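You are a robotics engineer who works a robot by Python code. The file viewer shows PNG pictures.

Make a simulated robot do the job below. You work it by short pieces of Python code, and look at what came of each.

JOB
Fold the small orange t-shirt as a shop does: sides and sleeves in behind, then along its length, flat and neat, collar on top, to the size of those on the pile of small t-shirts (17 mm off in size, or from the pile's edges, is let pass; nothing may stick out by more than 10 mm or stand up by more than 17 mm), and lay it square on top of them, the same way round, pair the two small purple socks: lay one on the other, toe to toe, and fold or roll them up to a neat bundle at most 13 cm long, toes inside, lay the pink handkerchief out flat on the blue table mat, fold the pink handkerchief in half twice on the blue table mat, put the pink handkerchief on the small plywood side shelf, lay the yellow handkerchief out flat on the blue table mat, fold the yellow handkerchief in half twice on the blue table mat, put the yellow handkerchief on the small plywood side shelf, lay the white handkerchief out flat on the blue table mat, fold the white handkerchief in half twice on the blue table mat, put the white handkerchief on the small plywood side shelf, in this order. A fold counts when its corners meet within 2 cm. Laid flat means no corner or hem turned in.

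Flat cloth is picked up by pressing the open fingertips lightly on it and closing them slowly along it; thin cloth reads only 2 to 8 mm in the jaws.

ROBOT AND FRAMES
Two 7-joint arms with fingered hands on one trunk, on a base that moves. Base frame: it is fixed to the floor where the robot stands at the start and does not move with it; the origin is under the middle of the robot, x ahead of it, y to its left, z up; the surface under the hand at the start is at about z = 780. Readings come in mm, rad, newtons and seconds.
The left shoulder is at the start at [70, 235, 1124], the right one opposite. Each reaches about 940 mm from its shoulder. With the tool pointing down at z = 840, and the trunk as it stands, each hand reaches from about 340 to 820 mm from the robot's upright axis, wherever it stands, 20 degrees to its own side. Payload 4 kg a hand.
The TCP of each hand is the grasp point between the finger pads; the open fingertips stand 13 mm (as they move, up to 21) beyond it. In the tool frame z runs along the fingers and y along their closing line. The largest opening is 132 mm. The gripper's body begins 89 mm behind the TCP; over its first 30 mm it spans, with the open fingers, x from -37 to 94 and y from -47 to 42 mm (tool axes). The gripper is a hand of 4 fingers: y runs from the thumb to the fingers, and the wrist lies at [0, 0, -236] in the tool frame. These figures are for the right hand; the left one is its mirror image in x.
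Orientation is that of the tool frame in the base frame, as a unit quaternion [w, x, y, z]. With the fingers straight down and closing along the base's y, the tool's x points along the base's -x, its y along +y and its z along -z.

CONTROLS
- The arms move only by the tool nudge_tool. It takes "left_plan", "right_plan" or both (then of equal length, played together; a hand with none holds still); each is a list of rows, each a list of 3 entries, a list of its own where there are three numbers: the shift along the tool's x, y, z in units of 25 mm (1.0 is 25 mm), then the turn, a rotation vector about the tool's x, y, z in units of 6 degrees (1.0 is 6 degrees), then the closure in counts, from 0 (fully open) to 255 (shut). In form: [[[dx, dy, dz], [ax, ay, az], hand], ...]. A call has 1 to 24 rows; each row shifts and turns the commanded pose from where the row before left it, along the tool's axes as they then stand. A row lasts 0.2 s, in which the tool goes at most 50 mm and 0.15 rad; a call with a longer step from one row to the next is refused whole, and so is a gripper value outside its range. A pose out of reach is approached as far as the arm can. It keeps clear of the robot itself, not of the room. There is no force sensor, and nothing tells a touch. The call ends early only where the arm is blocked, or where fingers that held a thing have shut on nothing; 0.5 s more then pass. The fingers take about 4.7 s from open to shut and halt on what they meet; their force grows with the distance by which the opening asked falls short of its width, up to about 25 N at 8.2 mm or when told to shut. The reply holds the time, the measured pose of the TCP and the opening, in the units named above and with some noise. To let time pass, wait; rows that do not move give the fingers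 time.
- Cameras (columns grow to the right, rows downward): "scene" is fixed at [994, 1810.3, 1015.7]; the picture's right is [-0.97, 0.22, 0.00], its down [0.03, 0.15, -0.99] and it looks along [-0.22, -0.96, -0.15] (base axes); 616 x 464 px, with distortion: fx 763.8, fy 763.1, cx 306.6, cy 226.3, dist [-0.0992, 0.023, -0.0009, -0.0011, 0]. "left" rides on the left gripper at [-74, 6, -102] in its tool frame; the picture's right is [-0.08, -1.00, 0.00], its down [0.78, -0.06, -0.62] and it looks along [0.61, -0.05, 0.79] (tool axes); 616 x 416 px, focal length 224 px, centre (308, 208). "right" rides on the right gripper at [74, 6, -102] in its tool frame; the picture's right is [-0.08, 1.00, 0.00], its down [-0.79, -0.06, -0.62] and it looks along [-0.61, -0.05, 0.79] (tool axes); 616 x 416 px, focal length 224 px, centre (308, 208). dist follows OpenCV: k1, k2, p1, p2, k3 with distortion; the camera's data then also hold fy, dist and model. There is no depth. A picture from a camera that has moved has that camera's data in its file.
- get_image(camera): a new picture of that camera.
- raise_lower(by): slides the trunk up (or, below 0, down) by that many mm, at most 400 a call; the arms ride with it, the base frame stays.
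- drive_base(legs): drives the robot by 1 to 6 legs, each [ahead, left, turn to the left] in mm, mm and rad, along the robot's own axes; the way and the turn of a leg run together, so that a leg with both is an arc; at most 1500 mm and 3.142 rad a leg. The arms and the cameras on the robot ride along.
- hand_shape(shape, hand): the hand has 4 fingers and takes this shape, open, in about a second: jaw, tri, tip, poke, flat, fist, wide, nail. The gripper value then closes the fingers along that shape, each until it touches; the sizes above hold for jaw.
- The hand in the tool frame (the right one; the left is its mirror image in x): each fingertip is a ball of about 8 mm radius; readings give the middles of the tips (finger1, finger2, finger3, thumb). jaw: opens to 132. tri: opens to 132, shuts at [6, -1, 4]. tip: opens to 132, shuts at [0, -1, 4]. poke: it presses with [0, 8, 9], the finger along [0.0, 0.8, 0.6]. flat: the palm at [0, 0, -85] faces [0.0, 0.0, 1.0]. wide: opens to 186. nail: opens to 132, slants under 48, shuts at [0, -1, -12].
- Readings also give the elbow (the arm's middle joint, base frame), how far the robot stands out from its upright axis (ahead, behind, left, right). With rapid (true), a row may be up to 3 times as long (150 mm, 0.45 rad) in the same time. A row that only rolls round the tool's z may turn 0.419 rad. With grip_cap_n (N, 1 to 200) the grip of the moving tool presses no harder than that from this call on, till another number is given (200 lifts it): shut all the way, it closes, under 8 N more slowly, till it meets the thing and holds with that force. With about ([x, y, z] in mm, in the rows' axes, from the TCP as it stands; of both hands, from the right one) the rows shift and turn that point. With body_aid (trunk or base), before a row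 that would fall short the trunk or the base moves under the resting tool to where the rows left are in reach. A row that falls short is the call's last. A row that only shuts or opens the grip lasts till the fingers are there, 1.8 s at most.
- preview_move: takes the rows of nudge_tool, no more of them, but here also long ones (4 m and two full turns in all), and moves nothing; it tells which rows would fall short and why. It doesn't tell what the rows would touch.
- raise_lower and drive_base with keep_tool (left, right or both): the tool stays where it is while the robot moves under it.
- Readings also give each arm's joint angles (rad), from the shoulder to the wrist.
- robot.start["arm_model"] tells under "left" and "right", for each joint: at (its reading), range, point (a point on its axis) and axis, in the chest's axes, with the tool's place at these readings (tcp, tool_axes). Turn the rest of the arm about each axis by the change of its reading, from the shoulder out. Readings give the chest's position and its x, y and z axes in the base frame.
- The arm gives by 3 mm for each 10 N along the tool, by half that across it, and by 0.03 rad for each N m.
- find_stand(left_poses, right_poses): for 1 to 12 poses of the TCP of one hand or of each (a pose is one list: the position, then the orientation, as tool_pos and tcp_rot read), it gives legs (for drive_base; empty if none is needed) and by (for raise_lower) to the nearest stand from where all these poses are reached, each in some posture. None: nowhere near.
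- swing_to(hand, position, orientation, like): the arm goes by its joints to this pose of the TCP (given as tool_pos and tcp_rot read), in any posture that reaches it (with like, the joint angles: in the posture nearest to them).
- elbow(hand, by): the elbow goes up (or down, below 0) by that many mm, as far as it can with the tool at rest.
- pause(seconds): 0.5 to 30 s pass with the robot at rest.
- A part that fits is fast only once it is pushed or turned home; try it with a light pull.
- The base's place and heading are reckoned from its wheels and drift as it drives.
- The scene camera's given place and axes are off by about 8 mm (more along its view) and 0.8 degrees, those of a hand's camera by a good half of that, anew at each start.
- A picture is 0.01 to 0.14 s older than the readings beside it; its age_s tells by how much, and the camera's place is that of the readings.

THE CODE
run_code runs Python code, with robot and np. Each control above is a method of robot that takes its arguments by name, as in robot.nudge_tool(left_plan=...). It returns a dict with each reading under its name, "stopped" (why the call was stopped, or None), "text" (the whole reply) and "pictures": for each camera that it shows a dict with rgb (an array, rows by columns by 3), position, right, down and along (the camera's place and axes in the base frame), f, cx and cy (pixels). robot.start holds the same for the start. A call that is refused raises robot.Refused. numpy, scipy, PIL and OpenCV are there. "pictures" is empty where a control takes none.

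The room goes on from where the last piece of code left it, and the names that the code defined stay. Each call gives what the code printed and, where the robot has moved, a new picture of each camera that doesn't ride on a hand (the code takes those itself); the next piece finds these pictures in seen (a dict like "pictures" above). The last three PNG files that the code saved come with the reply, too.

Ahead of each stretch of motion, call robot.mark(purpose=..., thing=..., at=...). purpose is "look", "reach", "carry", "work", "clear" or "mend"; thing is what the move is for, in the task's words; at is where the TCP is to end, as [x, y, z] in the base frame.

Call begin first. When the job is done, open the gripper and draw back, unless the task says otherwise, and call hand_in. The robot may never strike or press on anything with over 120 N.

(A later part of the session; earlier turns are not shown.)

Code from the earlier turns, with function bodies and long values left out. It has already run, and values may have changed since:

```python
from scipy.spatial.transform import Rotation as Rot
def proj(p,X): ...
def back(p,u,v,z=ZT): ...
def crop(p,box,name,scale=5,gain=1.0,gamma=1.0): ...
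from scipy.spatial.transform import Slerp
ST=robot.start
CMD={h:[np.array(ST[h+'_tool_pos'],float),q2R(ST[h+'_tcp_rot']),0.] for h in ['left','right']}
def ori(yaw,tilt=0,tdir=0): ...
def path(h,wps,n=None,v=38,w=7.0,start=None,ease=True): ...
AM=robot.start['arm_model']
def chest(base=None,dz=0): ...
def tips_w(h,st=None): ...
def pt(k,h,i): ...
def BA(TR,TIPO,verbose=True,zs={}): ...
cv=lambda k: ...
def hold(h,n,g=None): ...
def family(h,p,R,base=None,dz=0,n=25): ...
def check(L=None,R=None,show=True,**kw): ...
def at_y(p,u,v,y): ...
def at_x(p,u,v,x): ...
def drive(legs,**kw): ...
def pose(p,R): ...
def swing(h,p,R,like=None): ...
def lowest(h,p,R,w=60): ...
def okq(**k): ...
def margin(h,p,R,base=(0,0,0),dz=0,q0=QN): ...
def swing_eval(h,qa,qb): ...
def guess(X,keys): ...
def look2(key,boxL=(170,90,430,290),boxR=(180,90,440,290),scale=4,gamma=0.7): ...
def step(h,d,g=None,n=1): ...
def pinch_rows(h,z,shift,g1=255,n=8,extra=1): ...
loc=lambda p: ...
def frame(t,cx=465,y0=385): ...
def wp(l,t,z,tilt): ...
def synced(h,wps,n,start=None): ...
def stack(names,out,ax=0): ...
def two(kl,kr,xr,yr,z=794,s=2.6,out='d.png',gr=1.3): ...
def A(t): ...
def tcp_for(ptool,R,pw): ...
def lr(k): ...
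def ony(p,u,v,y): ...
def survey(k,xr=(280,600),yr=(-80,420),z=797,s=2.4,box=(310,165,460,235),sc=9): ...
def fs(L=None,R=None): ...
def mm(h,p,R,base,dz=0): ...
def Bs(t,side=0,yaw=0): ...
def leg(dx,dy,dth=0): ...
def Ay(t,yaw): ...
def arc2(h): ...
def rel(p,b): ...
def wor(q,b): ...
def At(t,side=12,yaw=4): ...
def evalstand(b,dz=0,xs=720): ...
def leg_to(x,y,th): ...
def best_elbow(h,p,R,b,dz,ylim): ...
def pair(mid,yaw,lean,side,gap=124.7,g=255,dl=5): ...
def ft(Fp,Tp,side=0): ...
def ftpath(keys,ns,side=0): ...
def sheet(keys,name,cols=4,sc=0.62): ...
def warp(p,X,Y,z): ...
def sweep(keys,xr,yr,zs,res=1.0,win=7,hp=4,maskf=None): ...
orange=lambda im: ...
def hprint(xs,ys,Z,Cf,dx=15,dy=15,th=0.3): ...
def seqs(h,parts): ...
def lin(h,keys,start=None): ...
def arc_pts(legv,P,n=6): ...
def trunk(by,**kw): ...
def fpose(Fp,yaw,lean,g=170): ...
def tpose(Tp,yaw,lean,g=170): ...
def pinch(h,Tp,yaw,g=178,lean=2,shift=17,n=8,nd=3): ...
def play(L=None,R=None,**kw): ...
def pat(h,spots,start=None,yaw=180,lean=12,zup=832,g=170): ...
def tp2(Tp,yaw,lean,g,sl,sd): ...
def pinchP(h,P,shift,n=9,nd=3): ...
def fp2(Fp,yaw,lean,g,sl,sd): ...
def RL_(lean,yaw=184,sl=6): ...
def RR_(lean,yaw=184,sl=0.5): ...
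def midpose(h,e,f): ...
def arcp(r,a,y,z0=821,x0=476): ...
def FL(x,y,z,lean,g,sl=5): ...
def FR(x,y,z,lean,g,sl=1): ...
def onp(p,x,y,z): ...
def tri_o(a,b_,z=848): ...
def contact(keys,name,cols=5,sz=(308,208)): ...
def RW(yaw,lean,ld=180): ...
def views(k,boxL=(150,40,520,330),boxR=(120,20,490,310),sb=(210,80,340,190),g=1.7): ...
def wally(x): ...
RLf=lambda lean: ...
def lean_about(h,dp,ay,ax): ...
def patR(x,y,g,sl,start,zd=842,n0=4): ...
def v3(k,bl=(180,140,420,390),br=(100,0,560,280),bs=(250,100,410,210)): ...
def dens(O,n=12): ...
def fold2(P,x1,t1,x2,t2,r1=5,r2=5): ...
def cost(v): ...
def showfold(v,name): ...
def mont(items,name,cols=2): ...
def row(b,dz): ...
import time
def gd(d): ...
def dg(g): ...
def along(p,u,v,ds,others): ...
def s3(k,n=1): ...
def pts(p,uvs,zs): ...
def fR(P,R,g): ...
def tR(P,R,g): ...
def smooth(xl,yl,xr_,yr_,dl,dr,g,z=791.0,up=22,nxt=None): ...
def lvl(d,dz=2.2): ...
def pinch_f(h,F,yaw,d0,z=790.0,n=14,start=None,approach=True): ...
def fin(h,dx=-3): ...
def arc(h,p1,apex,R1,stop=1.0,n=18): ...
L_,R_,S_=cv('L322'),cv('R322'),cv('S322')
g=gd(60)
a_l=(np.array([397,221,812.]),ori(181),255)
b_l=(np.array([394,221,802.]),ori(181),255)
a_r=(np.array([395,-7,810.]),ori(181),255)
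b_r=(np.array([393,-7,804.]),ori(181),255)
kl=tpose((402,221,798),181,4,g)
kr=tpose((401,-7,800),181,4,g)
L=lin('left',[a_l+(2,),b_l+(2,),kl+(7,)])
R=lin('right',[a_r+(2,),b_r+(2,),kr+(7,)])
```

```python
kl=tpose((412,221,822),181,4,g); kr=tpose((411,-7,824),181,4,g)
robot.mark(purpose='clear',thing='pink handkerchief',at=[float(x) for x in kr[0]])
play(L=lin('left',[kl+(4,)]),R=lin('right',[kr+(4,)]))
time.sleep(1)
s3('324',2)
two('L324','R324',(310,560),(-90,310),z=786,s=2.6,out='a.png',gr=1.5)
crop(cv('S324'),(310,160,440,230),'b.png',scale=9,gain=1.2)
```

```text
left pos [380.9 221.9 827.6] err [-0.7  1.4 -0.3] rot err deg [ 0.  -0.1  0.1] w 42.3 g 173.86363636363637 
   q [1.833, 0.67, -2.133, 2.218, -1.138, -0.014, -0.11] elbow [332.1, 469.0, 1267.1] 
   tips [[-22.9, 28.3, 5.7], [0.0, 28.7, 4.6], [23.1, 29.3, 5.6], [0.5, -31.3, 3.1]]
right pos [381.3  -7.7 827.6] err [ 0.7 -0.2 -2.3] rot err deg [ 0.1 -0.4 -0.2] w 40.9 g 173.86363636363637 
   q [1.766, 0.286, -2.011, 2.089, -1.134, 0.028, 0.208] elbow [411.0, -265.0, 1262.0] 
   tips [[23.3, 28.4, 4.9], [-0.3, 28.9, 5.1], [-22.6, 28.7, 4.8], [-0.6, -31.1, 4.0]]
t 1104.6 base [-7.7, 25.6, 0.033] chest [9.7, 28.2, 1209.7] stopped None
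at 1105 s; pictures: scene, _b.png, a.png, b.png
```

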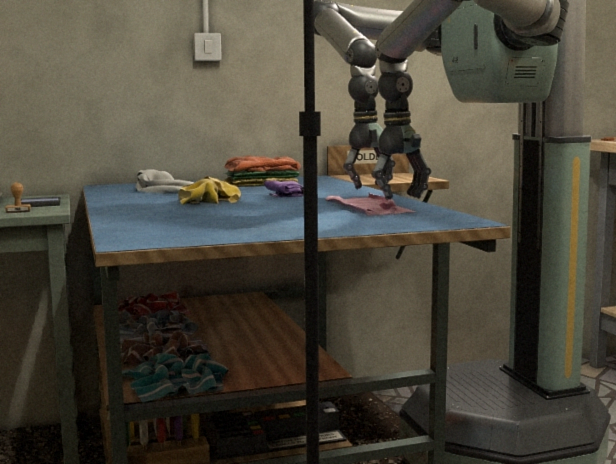

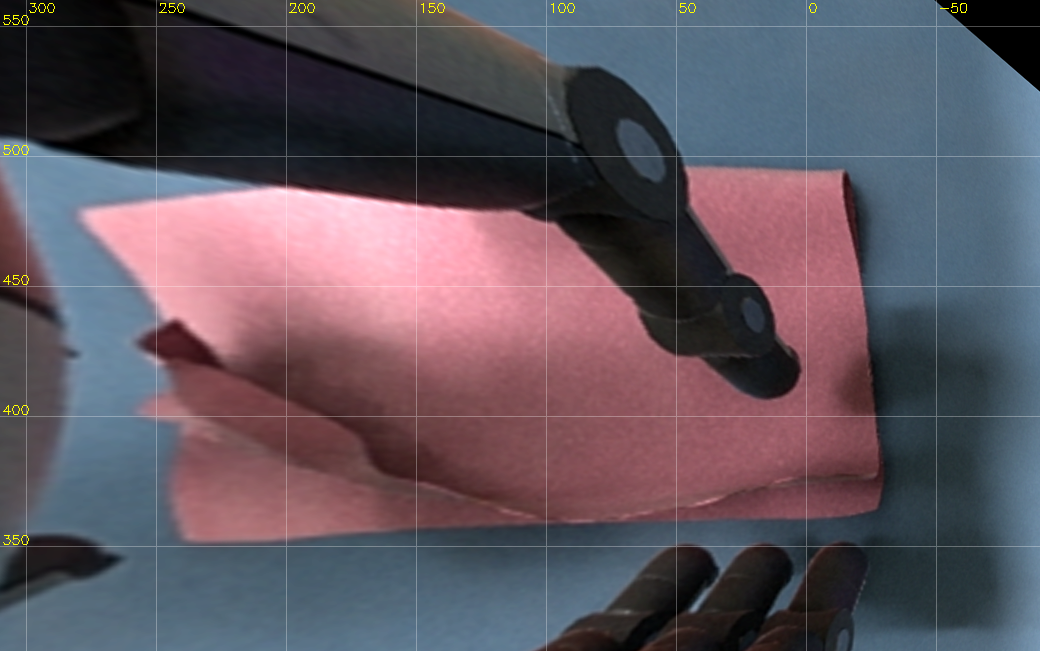

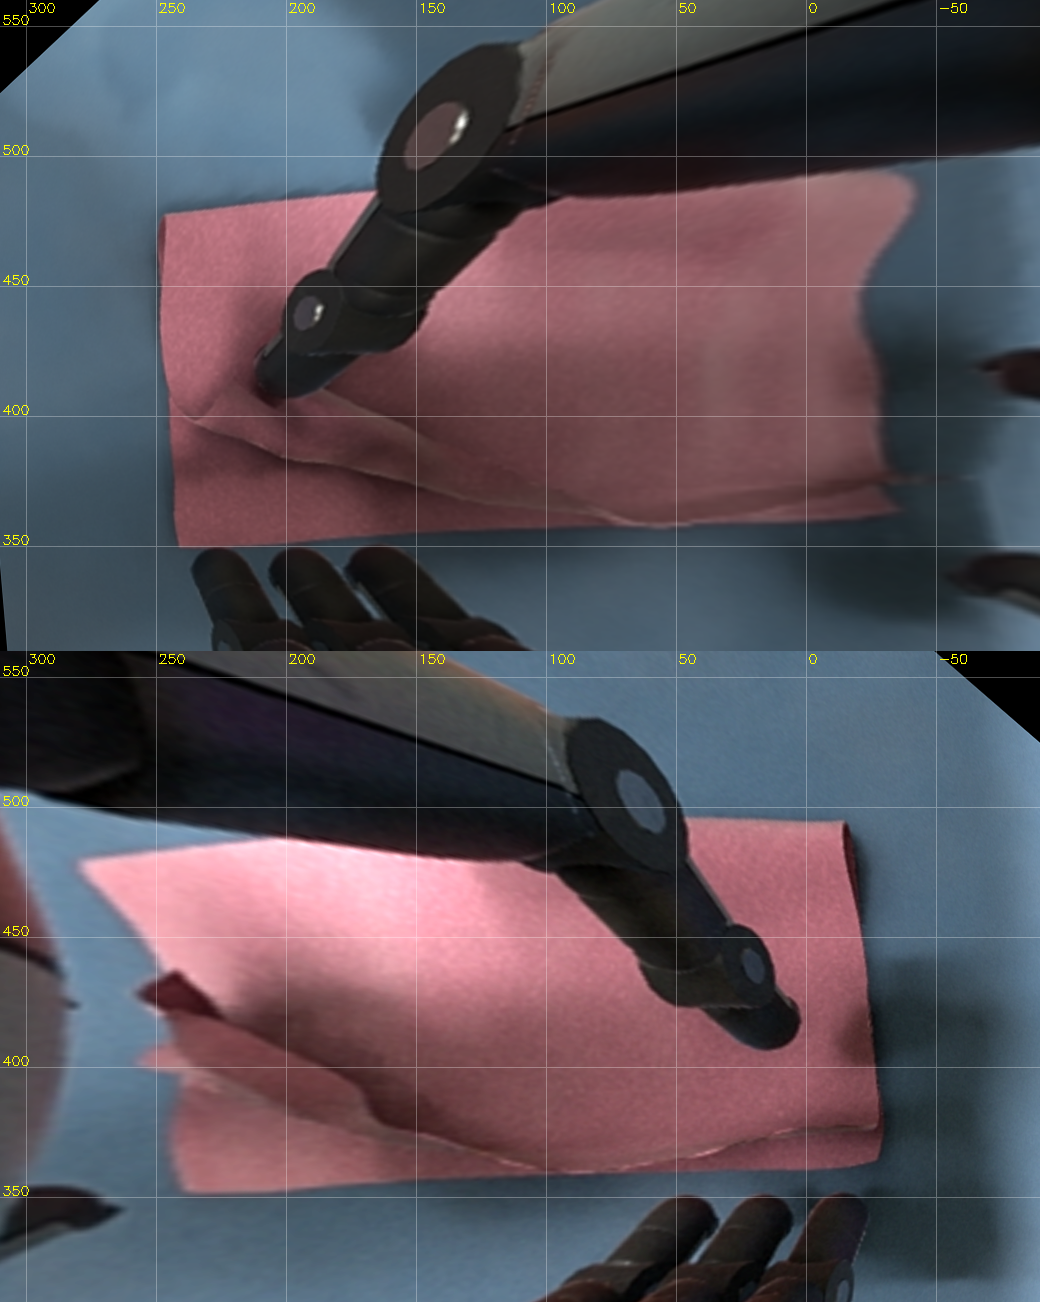

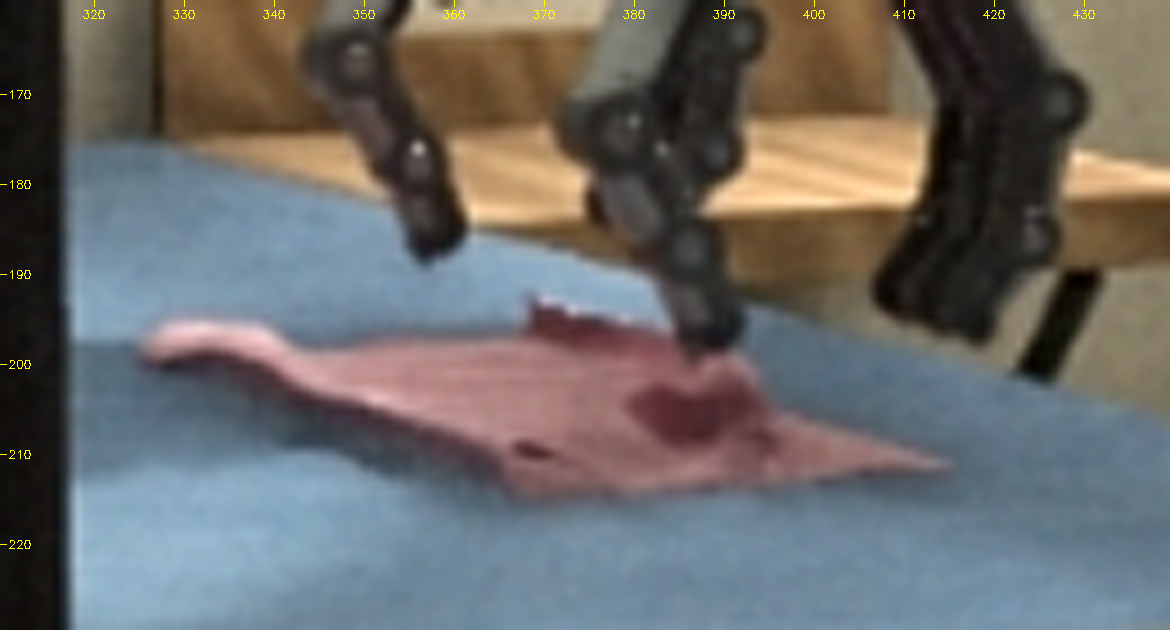

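```python
time.sleep(2); s3('325',2)
crop(cv('L325'),(250,130,420,290),'a.png',scale=6,gain=1.5)
crop(cv('R325'),(260,290,380,360),'b.png',scale=9,gain=1.5)
crop(cv('S325'),(355,185,420,220),'c.png',scale=16,gain=1.3)
```

```text
at 1105 s; pictures: a.png, b.png, c.png
```

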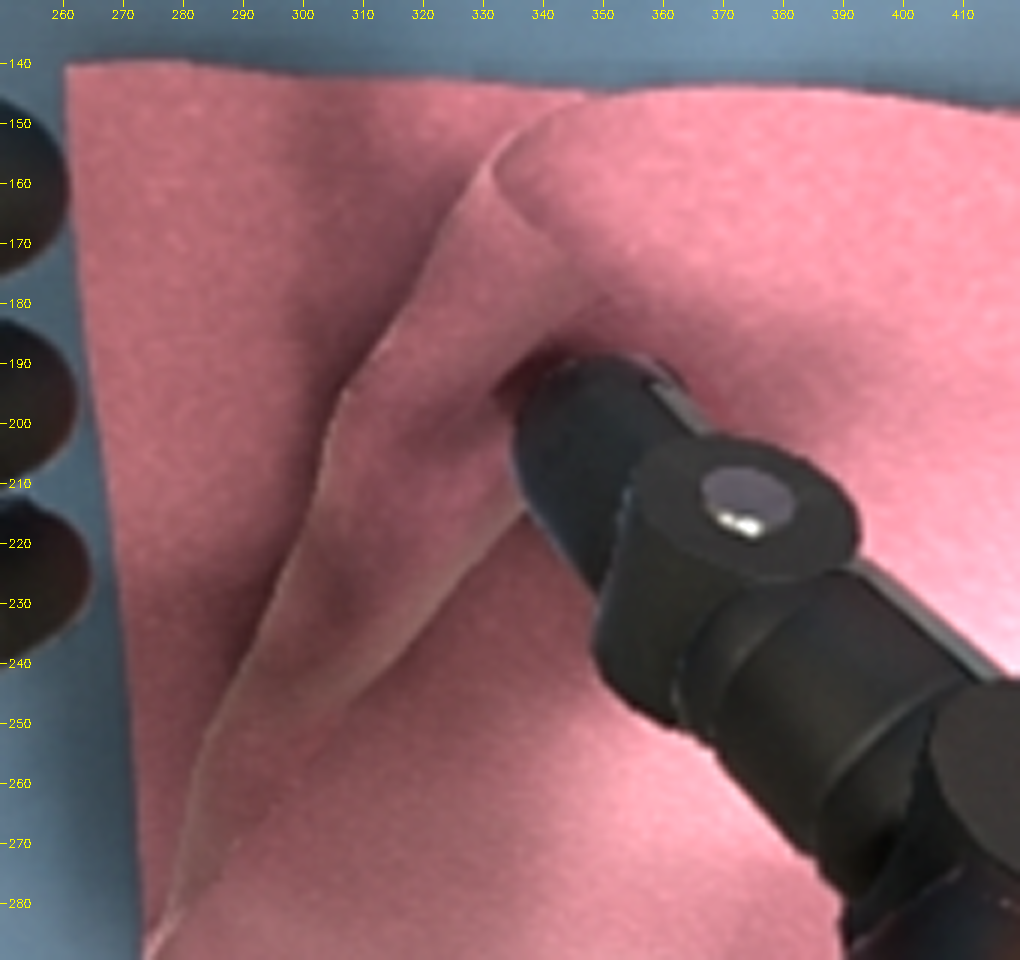

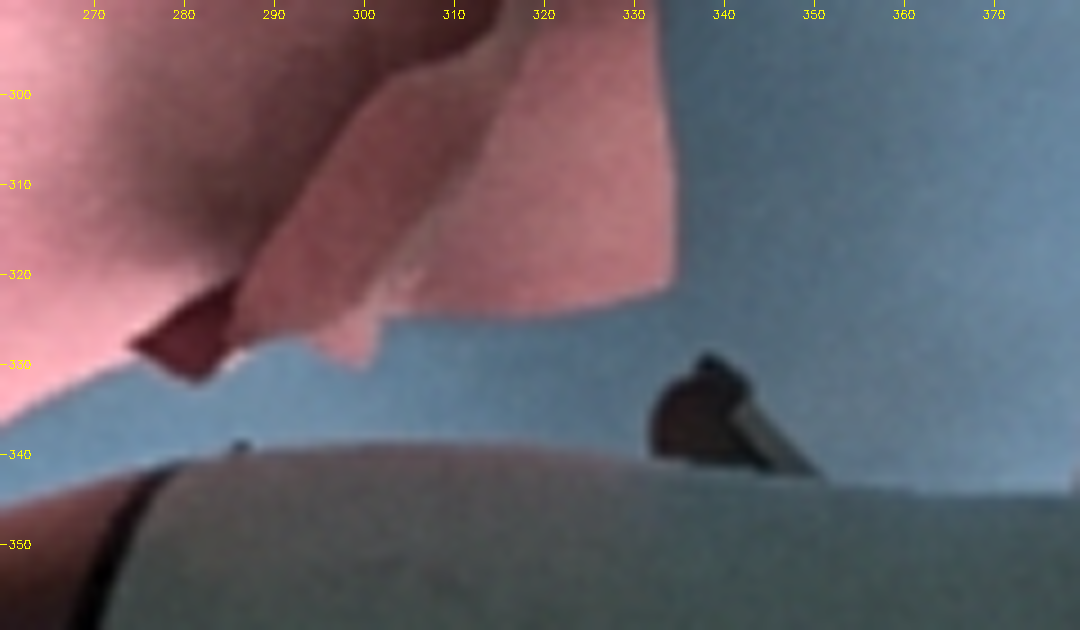

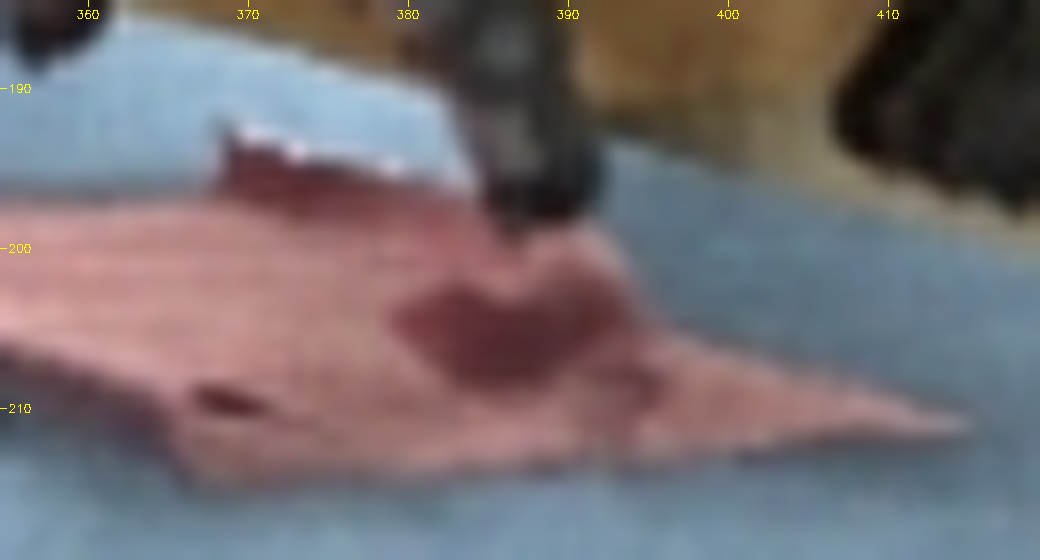

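```python
g=gd(50)
def tk(x,y,z,n,lean=16,yaw=178): return tpose((x,y,z),yaw,lean,g)+(n,)
L=lin('left',[tk(446,210,818,4),tk(444,210,797.5,3),tk(385,220,796.5,7)])
R=lin('right',[tk(408,-10,818,4),tk(402,-10,799,3),tk(366,-12,797,7)])
robot.mark(purpose='work',thing='pink handkerchief',at=[float(x) for x in L[-1][0]])
play(L=L,R=R)
print(tips_w('left')[3],tips_w('right')[3])
s3('326',2)
two('L326','R326',(310,560),(-90,310),z=786,s=2.6,out='a.png',gr=1.5)
crop(cv('S326'),(310,160,440,230),'b.png',scale=9,gain=1.2)
```

```text
left pos [360.8 221.9 806. ] err [-0.6  1.1 -1.2] rot err deg [-0.1  0.1  0.1] w 32.5 g 193.1818181818182 
   q [1.763, 0.611, -2.154, 2.068, -1.147, 0.182, -0.251] elbow [346.9, 452.9, 1250.1] 
   tips [[-23.3, 22.4, 5.1], [-0.3, 23.9, 5.0], [23.3, 24.0, 4.9], [0.6, -25.9, 4.0]]
right pos [342.3 -11.1 805.5] err [-0.1  0.1 -2.2] rot err deg [-0.1 -0.2 -0.1] w 31.8 g 193.1818181818182 
   q [1.679, 0.309, -2.023, 2.023, -1.103, 0.173, 0.176] elbow [413.0, -273.1, 1233.0] 
   tips [[23.7, 23.7, 5.2], [0.2, 24.6, 5.6], [-23.3, 24.3, 4.9], [0.5, -25.0, 4.0]]
t 1108.2 base [-7.8, 25.6, 0.033] chest [9.8, 28.2, 1211.2] stopped None
[384.5 220.5 795. ] [365.2 -12.5 794.9]
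at 1108 s; pictures: scene, _b.png, a.png, b.png
```

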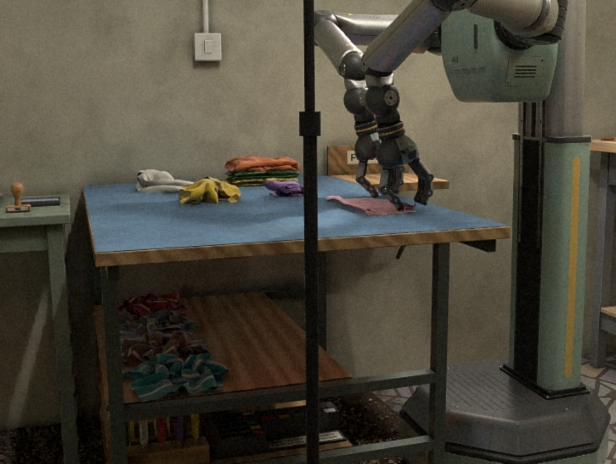

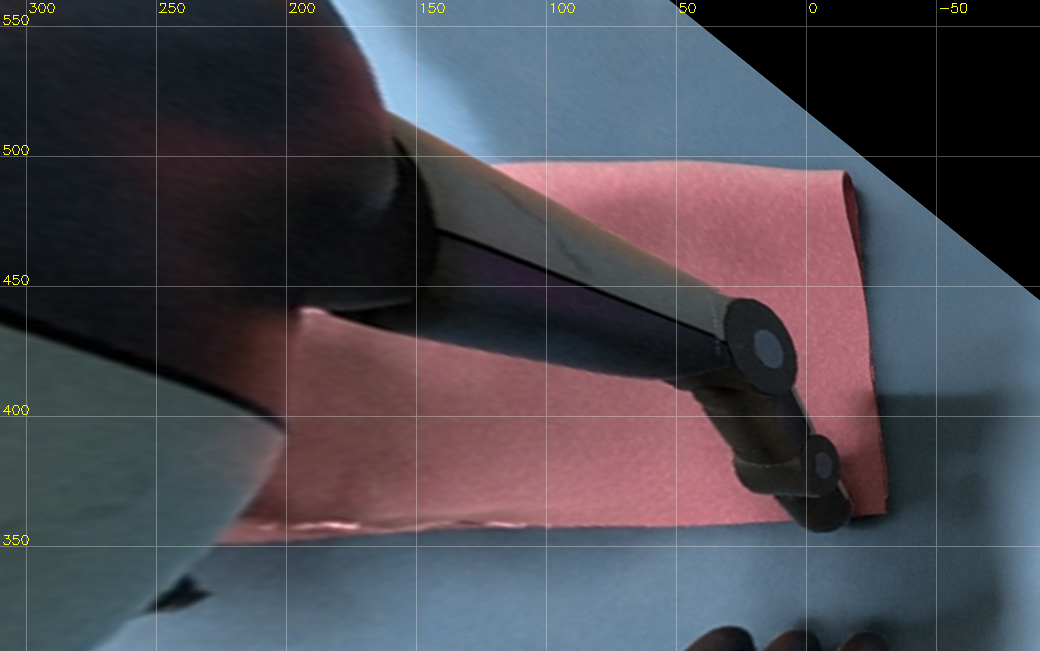

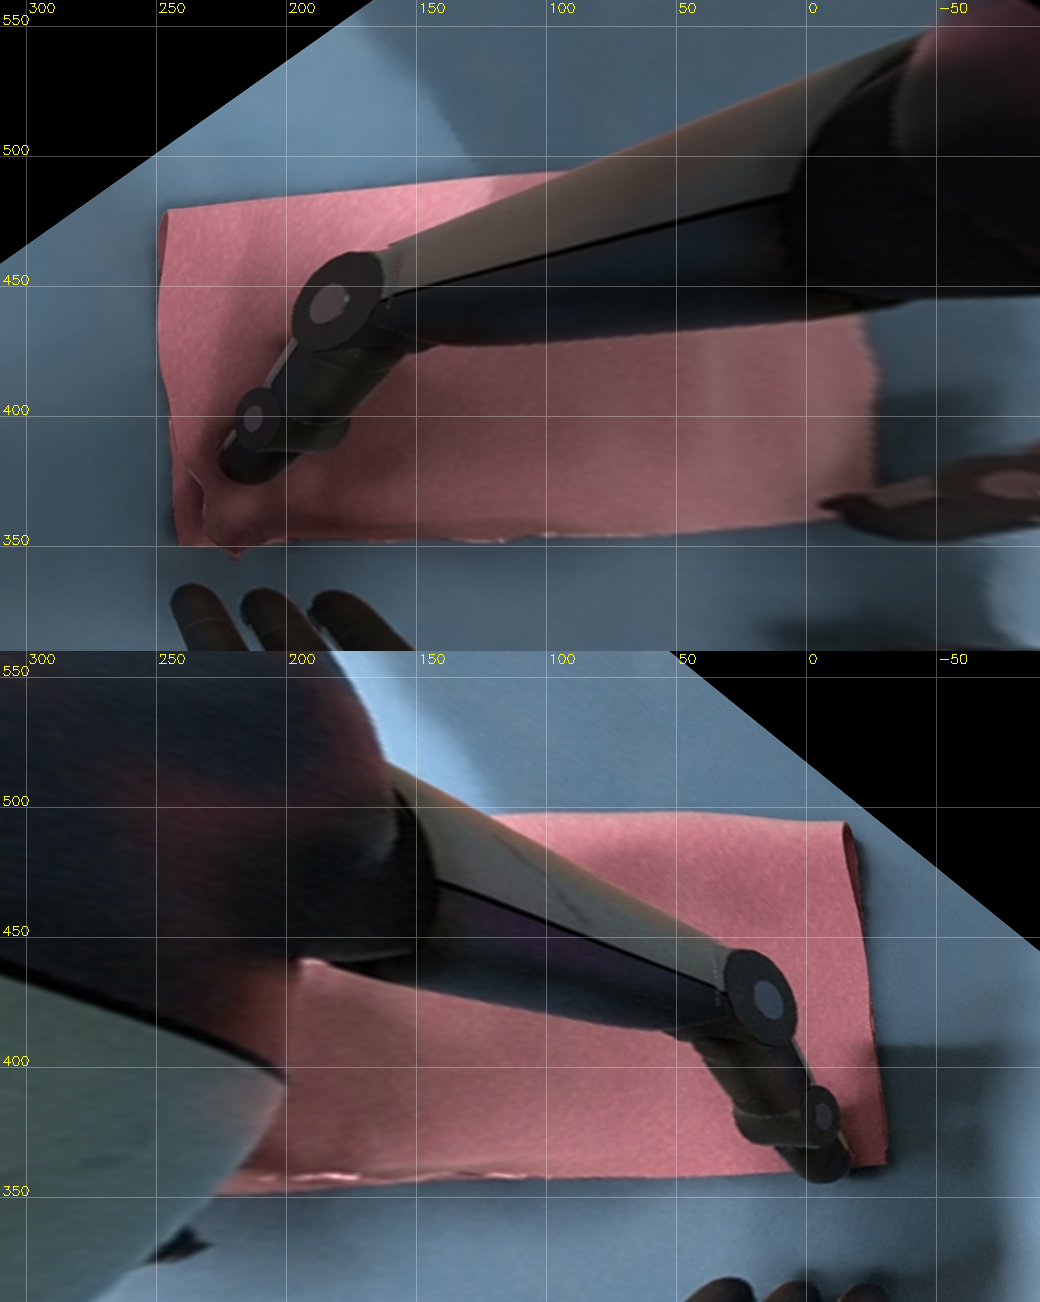

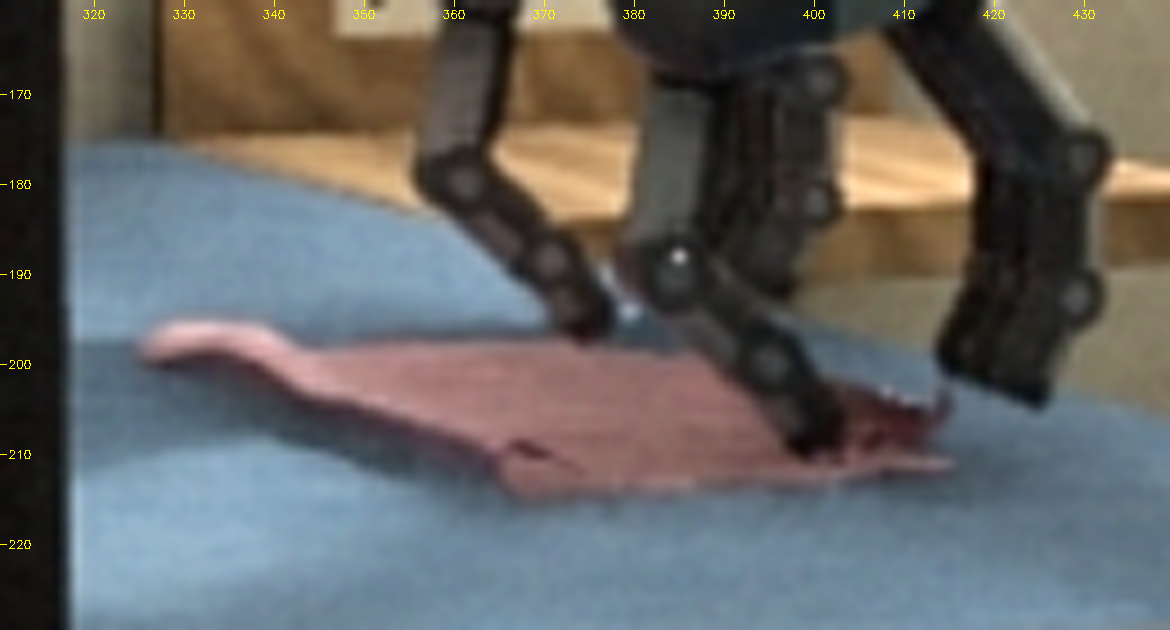

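```python
e=tk(350,231,795.5,5)
L=lin('left',[e])
gp=gd(60)
pre=fpose((415,200,850),270,-2,gp)
L+=path('left',[(e[0]+[0,0,30],e[1],g),((385,228,870),ori(225,4,200),gp),pre],n=16,start=L[-1])
p0,R0,_=CMD['right']
R=path('right',[(p0+[0,0,30],R0,g),((390,-90,900),ori(182),gp),((425,-185,935),ori(185,10,95),gp)],n=21)
robot.mark(purpose='reach',thing='pink handkerchief',at=[float(x) for x in pre[0]])
play(L=L,R=R)
s3('327',3)
two('L327','R327',(310,560),(-90,310),z=786,s=2.6,out='a.png',gr=1.5)
crop(cv('S327'),(310,160,440,230),'b.png',scale=9,gain=1.2)
```

```text
left pos [414.9 231.2 853.4] err [-0.1  1.7 -0.6] rot err deg [-0.1  0.3 -0. ] w 42.3 g 173.86363636363637 
   q [1.824, 0.766, -2.021, 2.187, -1.206, -0.007, 1.344] elbow [312.0, 494.0, 1263.1] 
   tips [[-23.3, 28.9, 4.5], [0.1, 29.1, 5.2], [22.7, 28.7, 4.3], [0.3, -31.5, 3.6]]
right pos [ 423.9 -185.9  933. ] err [-1.1 -0.9 -2. ] rot err deg [-0.2 -0.4 -0.3] w 41.3 g 173.86363636363637 
   q [2.072, 1.026, -2.042, 2.278, -1.211, 0.215, -0.38] elbow [266.9, -481.9, 1294.0] 
   tips [[22.4, 28.3, 5.3], [-0.1, 28.4, 4.4], [-23.1, 29.4, 5.3], [-0.1, -30.4, 4.1]]
t 1113.4 base [-7.8, 25.6, 0.033] chest [9.6, 27.2, 1209.7] stopped None
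at 1113 s; pictures: scene, _b.png, a.png, b.png
```

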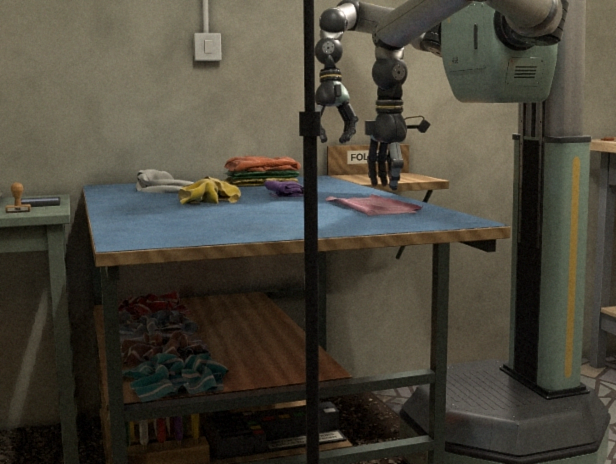

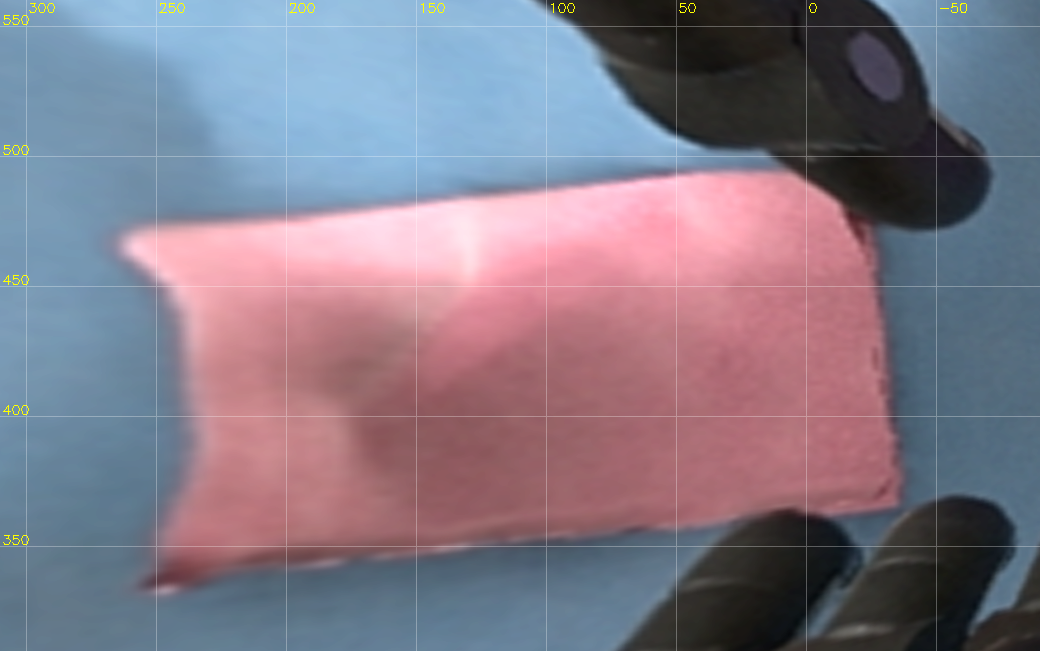

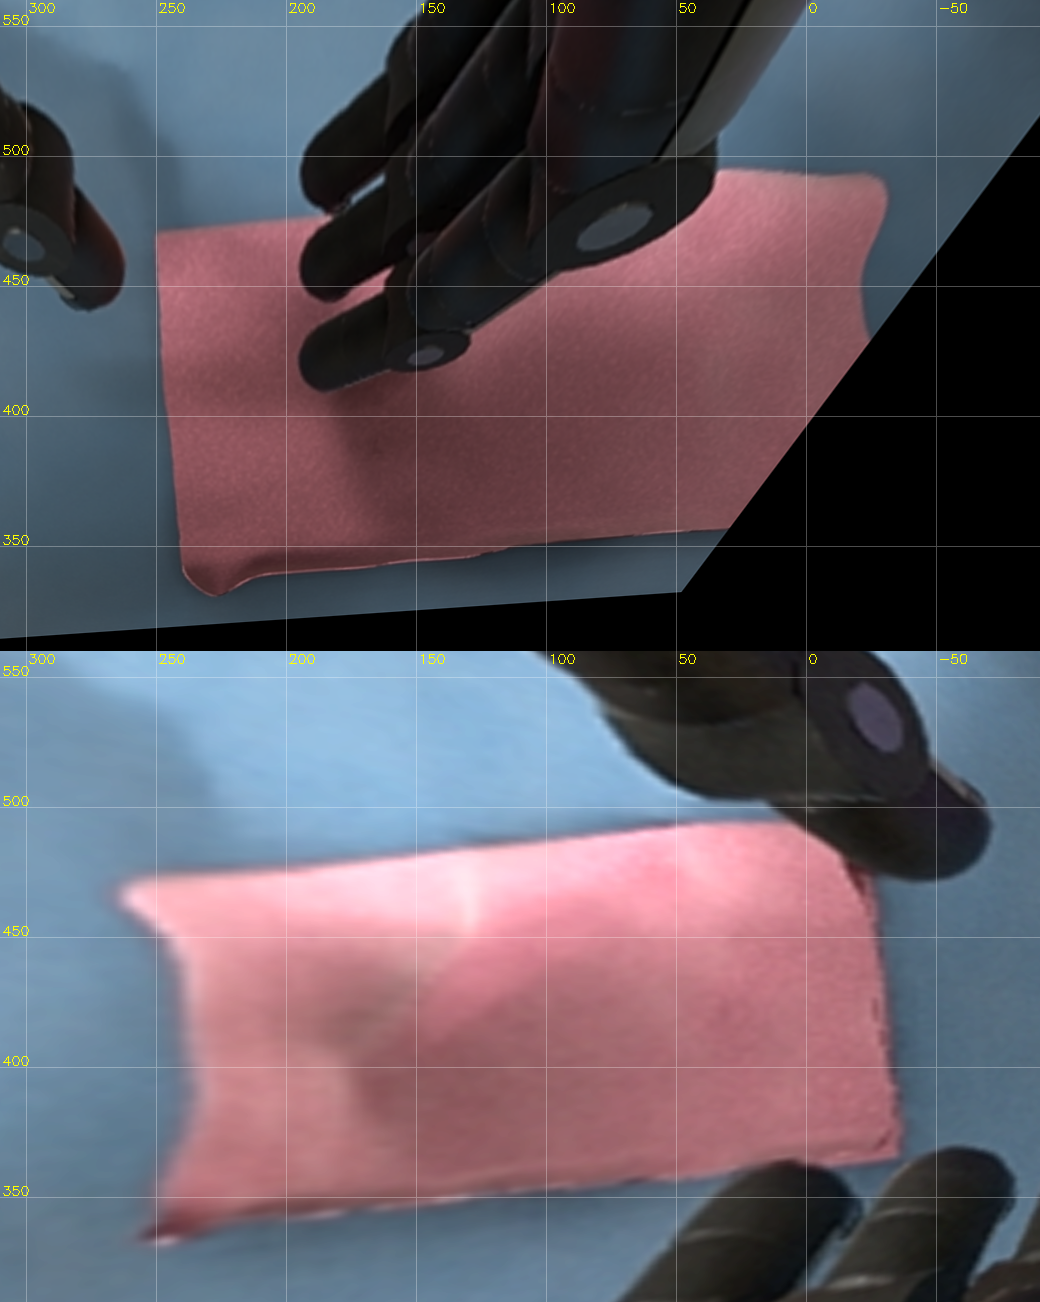

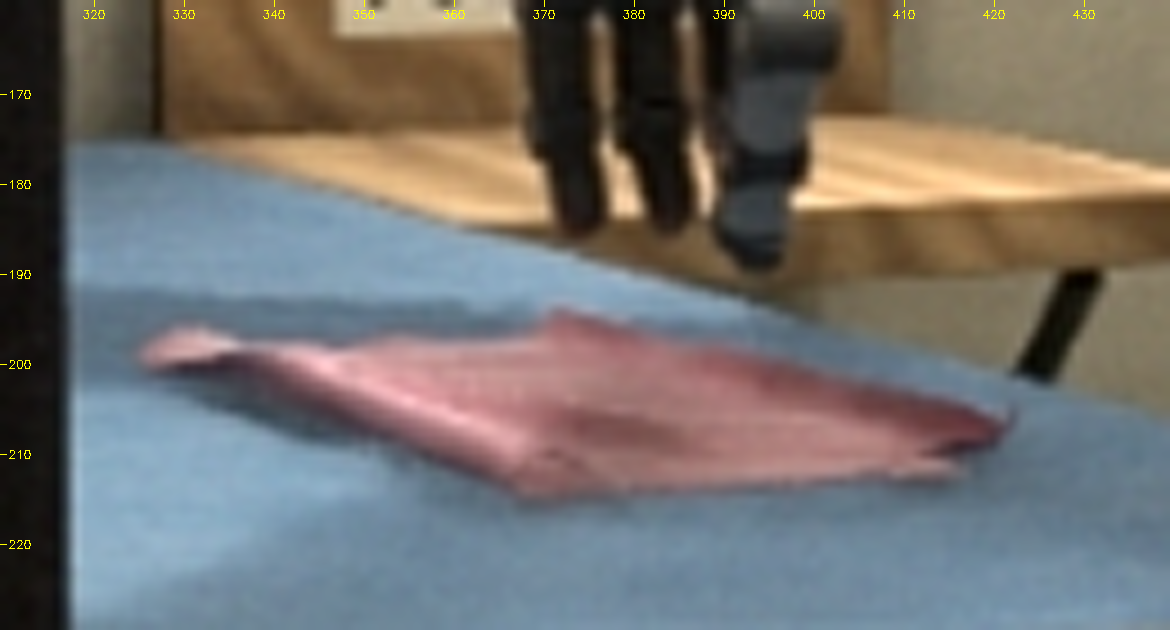

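```python
L_,R_,S_=cv('L327'),cv('R327'),cv('S327')
crop(L_,(230,0,400,120),'a.png',scale=6,gain=1.6)
X=proj(R_,np.array([335,235,795.])); print(X)
crop(R_,(int(X[0])-50,int(X[1])-35,int(X[0])+25,int(X[1])+20),'b.png',scale=12,gain=1.3)
crop(S_,(395,195,435,220),'c.png',scale=22,gain=1.3)
for z in (786,792,798,804):
    Y=back(L_,*proj(L_,np.array([331,228,786.])),z); print(Y,proj(R_,Y),proj(S_,Y))
print(proj(S_,np.array([350,242,785.])))
```

```text
[340.3 280.5]
[331. 228. 786.] [342.  275.6] [424.8 209. ]
[331.2 228.3 792. ] [342.1 278.1] [424.8 206.3]
[331.4 228.5 798. ] [342.3 280.5] [424.8 203.7]
[331.6 228.8 804. ] [342.5 283. ] [424.8 201.1]
[419.3 210.6]
at 1113 s; pictures: a.png, b.png, c.png
```

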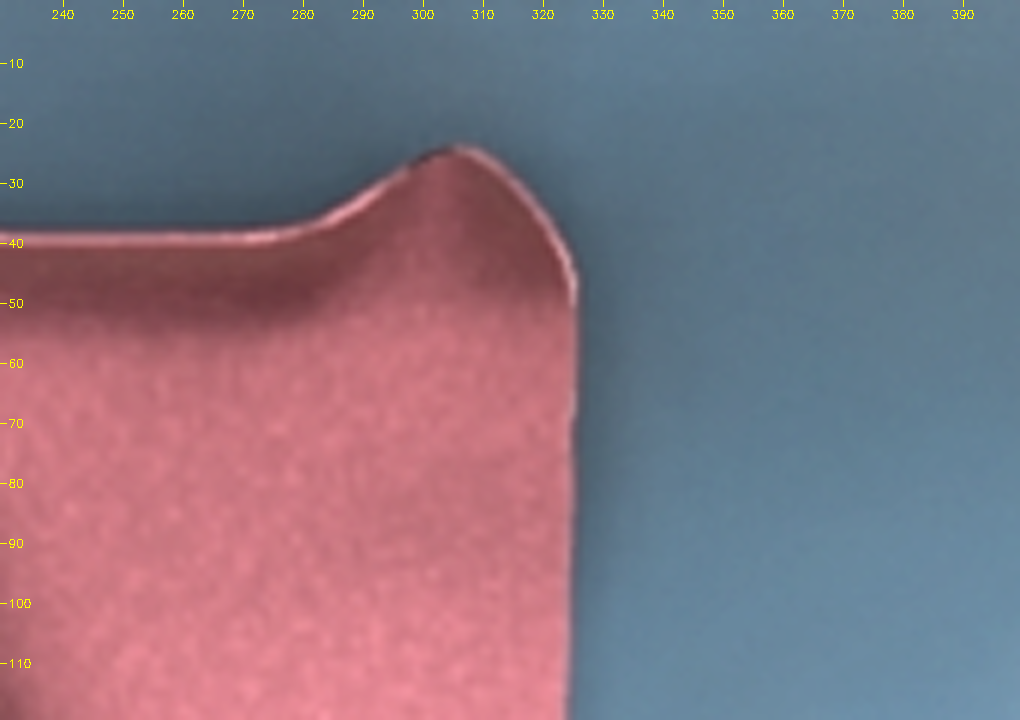

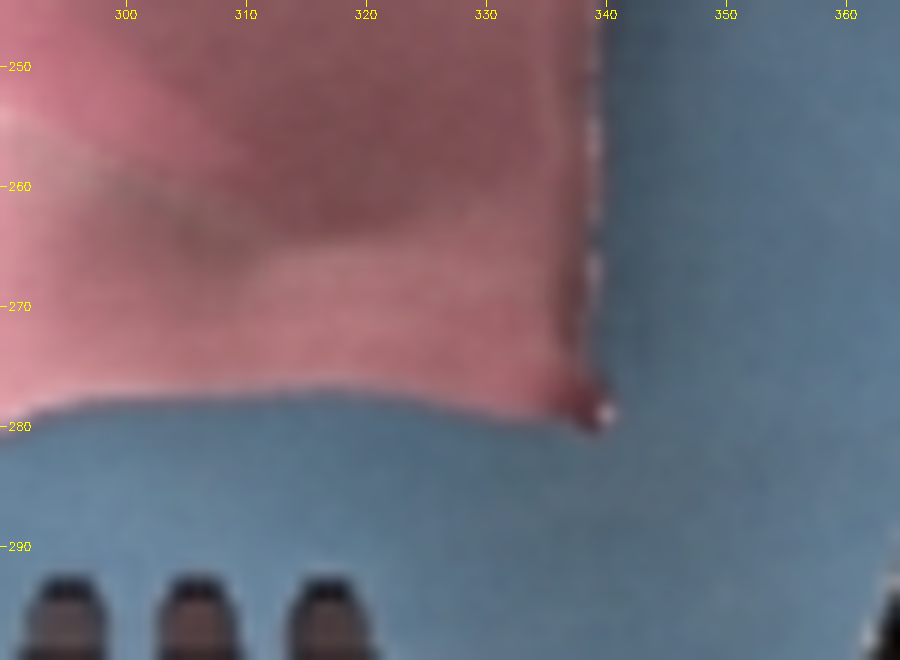

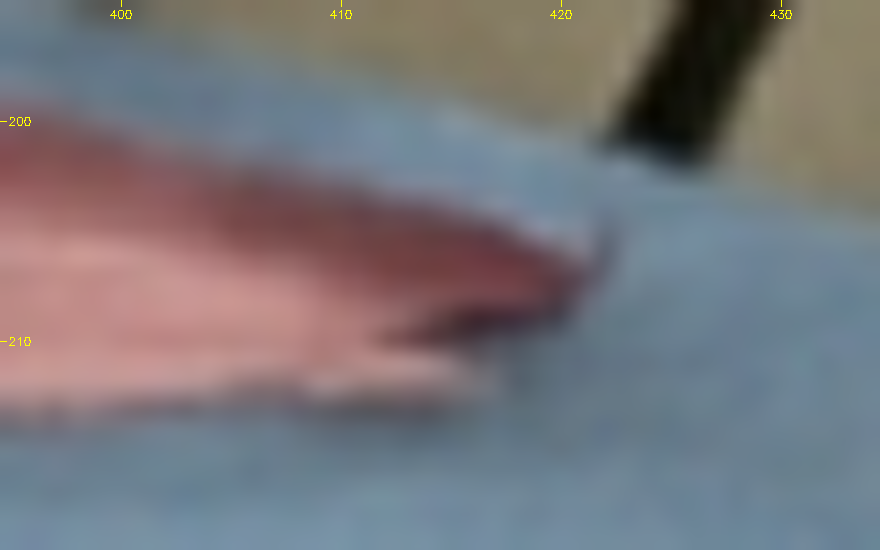

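```python
def fk(x,y,z,n,lean=4,yaw=270,g=gp): return fpose((x,y,z),yaw,lean,g)+(n,)
fk_=fk; del fk
```

```text
at 1113 s; pictures: none, as the robot has not moved
```

```python
print({k:np.array(v).shape for k,v in AM['left'].items()})
def fk(h,q):
    m=AM[h]; P=np.array(m['point'],float); A=np.array(m['axis'],float); dq=np.array(q)-np.array(m['at'])
    Rm=np.eye(3); t=np.zeros(3); pts=[]
    for i in range(7):
        pts.append(Rm@P[i]+t)
        Q=Rot.from_rotvec(A[i]/np.linalg.norm(A[i])*dq[i]).as_matrix()
        t=Rm@(P[i]-Q@P[i])+t; Rm=Rm@Q
    return Rm@np.array(m['tcp'],float)+t, Rm@TA[h], pts
for tr in (False,True):
    TA={h:(np.array(AM[h]['tool_axes'],float).T if tr else np.array(AM[h]['tool_axes'],float)) for h in AM}
    c,A=chest(ST['robot x, y, heading'],0)
    q=[1.824, 0.766, -2.021, 2.187, -1.206, -0.007, 1.344]
    t,Rr,pts_=fk('left',q); print(tr,A@t+c,A@pts_[3]+c,np.degrees(Rot.from_matrix((A@Rr)@CMD['left'][1].as_matrix().T).magnitude()))
```

```text
{'at': (7,), 'range': (7, 2), 'point': (7, 3), 'axis': (7, 3), 'slides': (7,), 'tcp': (3,), 'tool_axes': (3, 3)}
False [410.2 226.  853.4] [ 323.7  489.2 1259.5] 4.749612634204812
True [410.2 226.  853.4] [ 323.7  489.2 1259.5] 0.20931761321430573
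at 1113 s; pictures: none, as the robot has not moved
```

```python
L=lin('left',[fk_(404,218,806,4),fk_(404,218,795.0,3),fk_(425,220,795.0,6)])
robot.mark(purpose='mend',thing='pink handkerchief',at=[float(x) for x in L[-1][0]])
play(L=L)
print(tips_w('left'))
s3('328',2)
two('L328','R328',(310,560),(-90,310),z=786,s=2.6,out='a.png',gr=1.3)
crop(cv('S328'),(350,180,435,222),'b.png',scale=13,gain=1.2)
```

```text
left pos [424.9 250.6 801. ] err [-0.1  1.7 -1. ] rot err deg [-0.2  0.2  0. ] w 42.3 g 173.86363636363637 
   q [1.733, 0.679, -2.101, 2.077, -1.197, -0.115, 1.316] elbow [334.0, 472.1, 1239.9] 
   tips [[-23.3, 28.9, 4.5], [0.1, 29.1, 5.2], [22.7, 28.7, 4.3], [0.3, -31.5, 3.6]]
t 1116.4 base [-7.8, 25.6, 0.033] chest [9.6, 27.1, 1210.3] stopped None
[[401.6 222.1 794.7]
 [425.  221.9 793.9]
 [447.6 222.2 794.7]
 [425.2 282.3 799.5]]
at 1116 s; pictures: scene, _b.png, a.png, b.png
```

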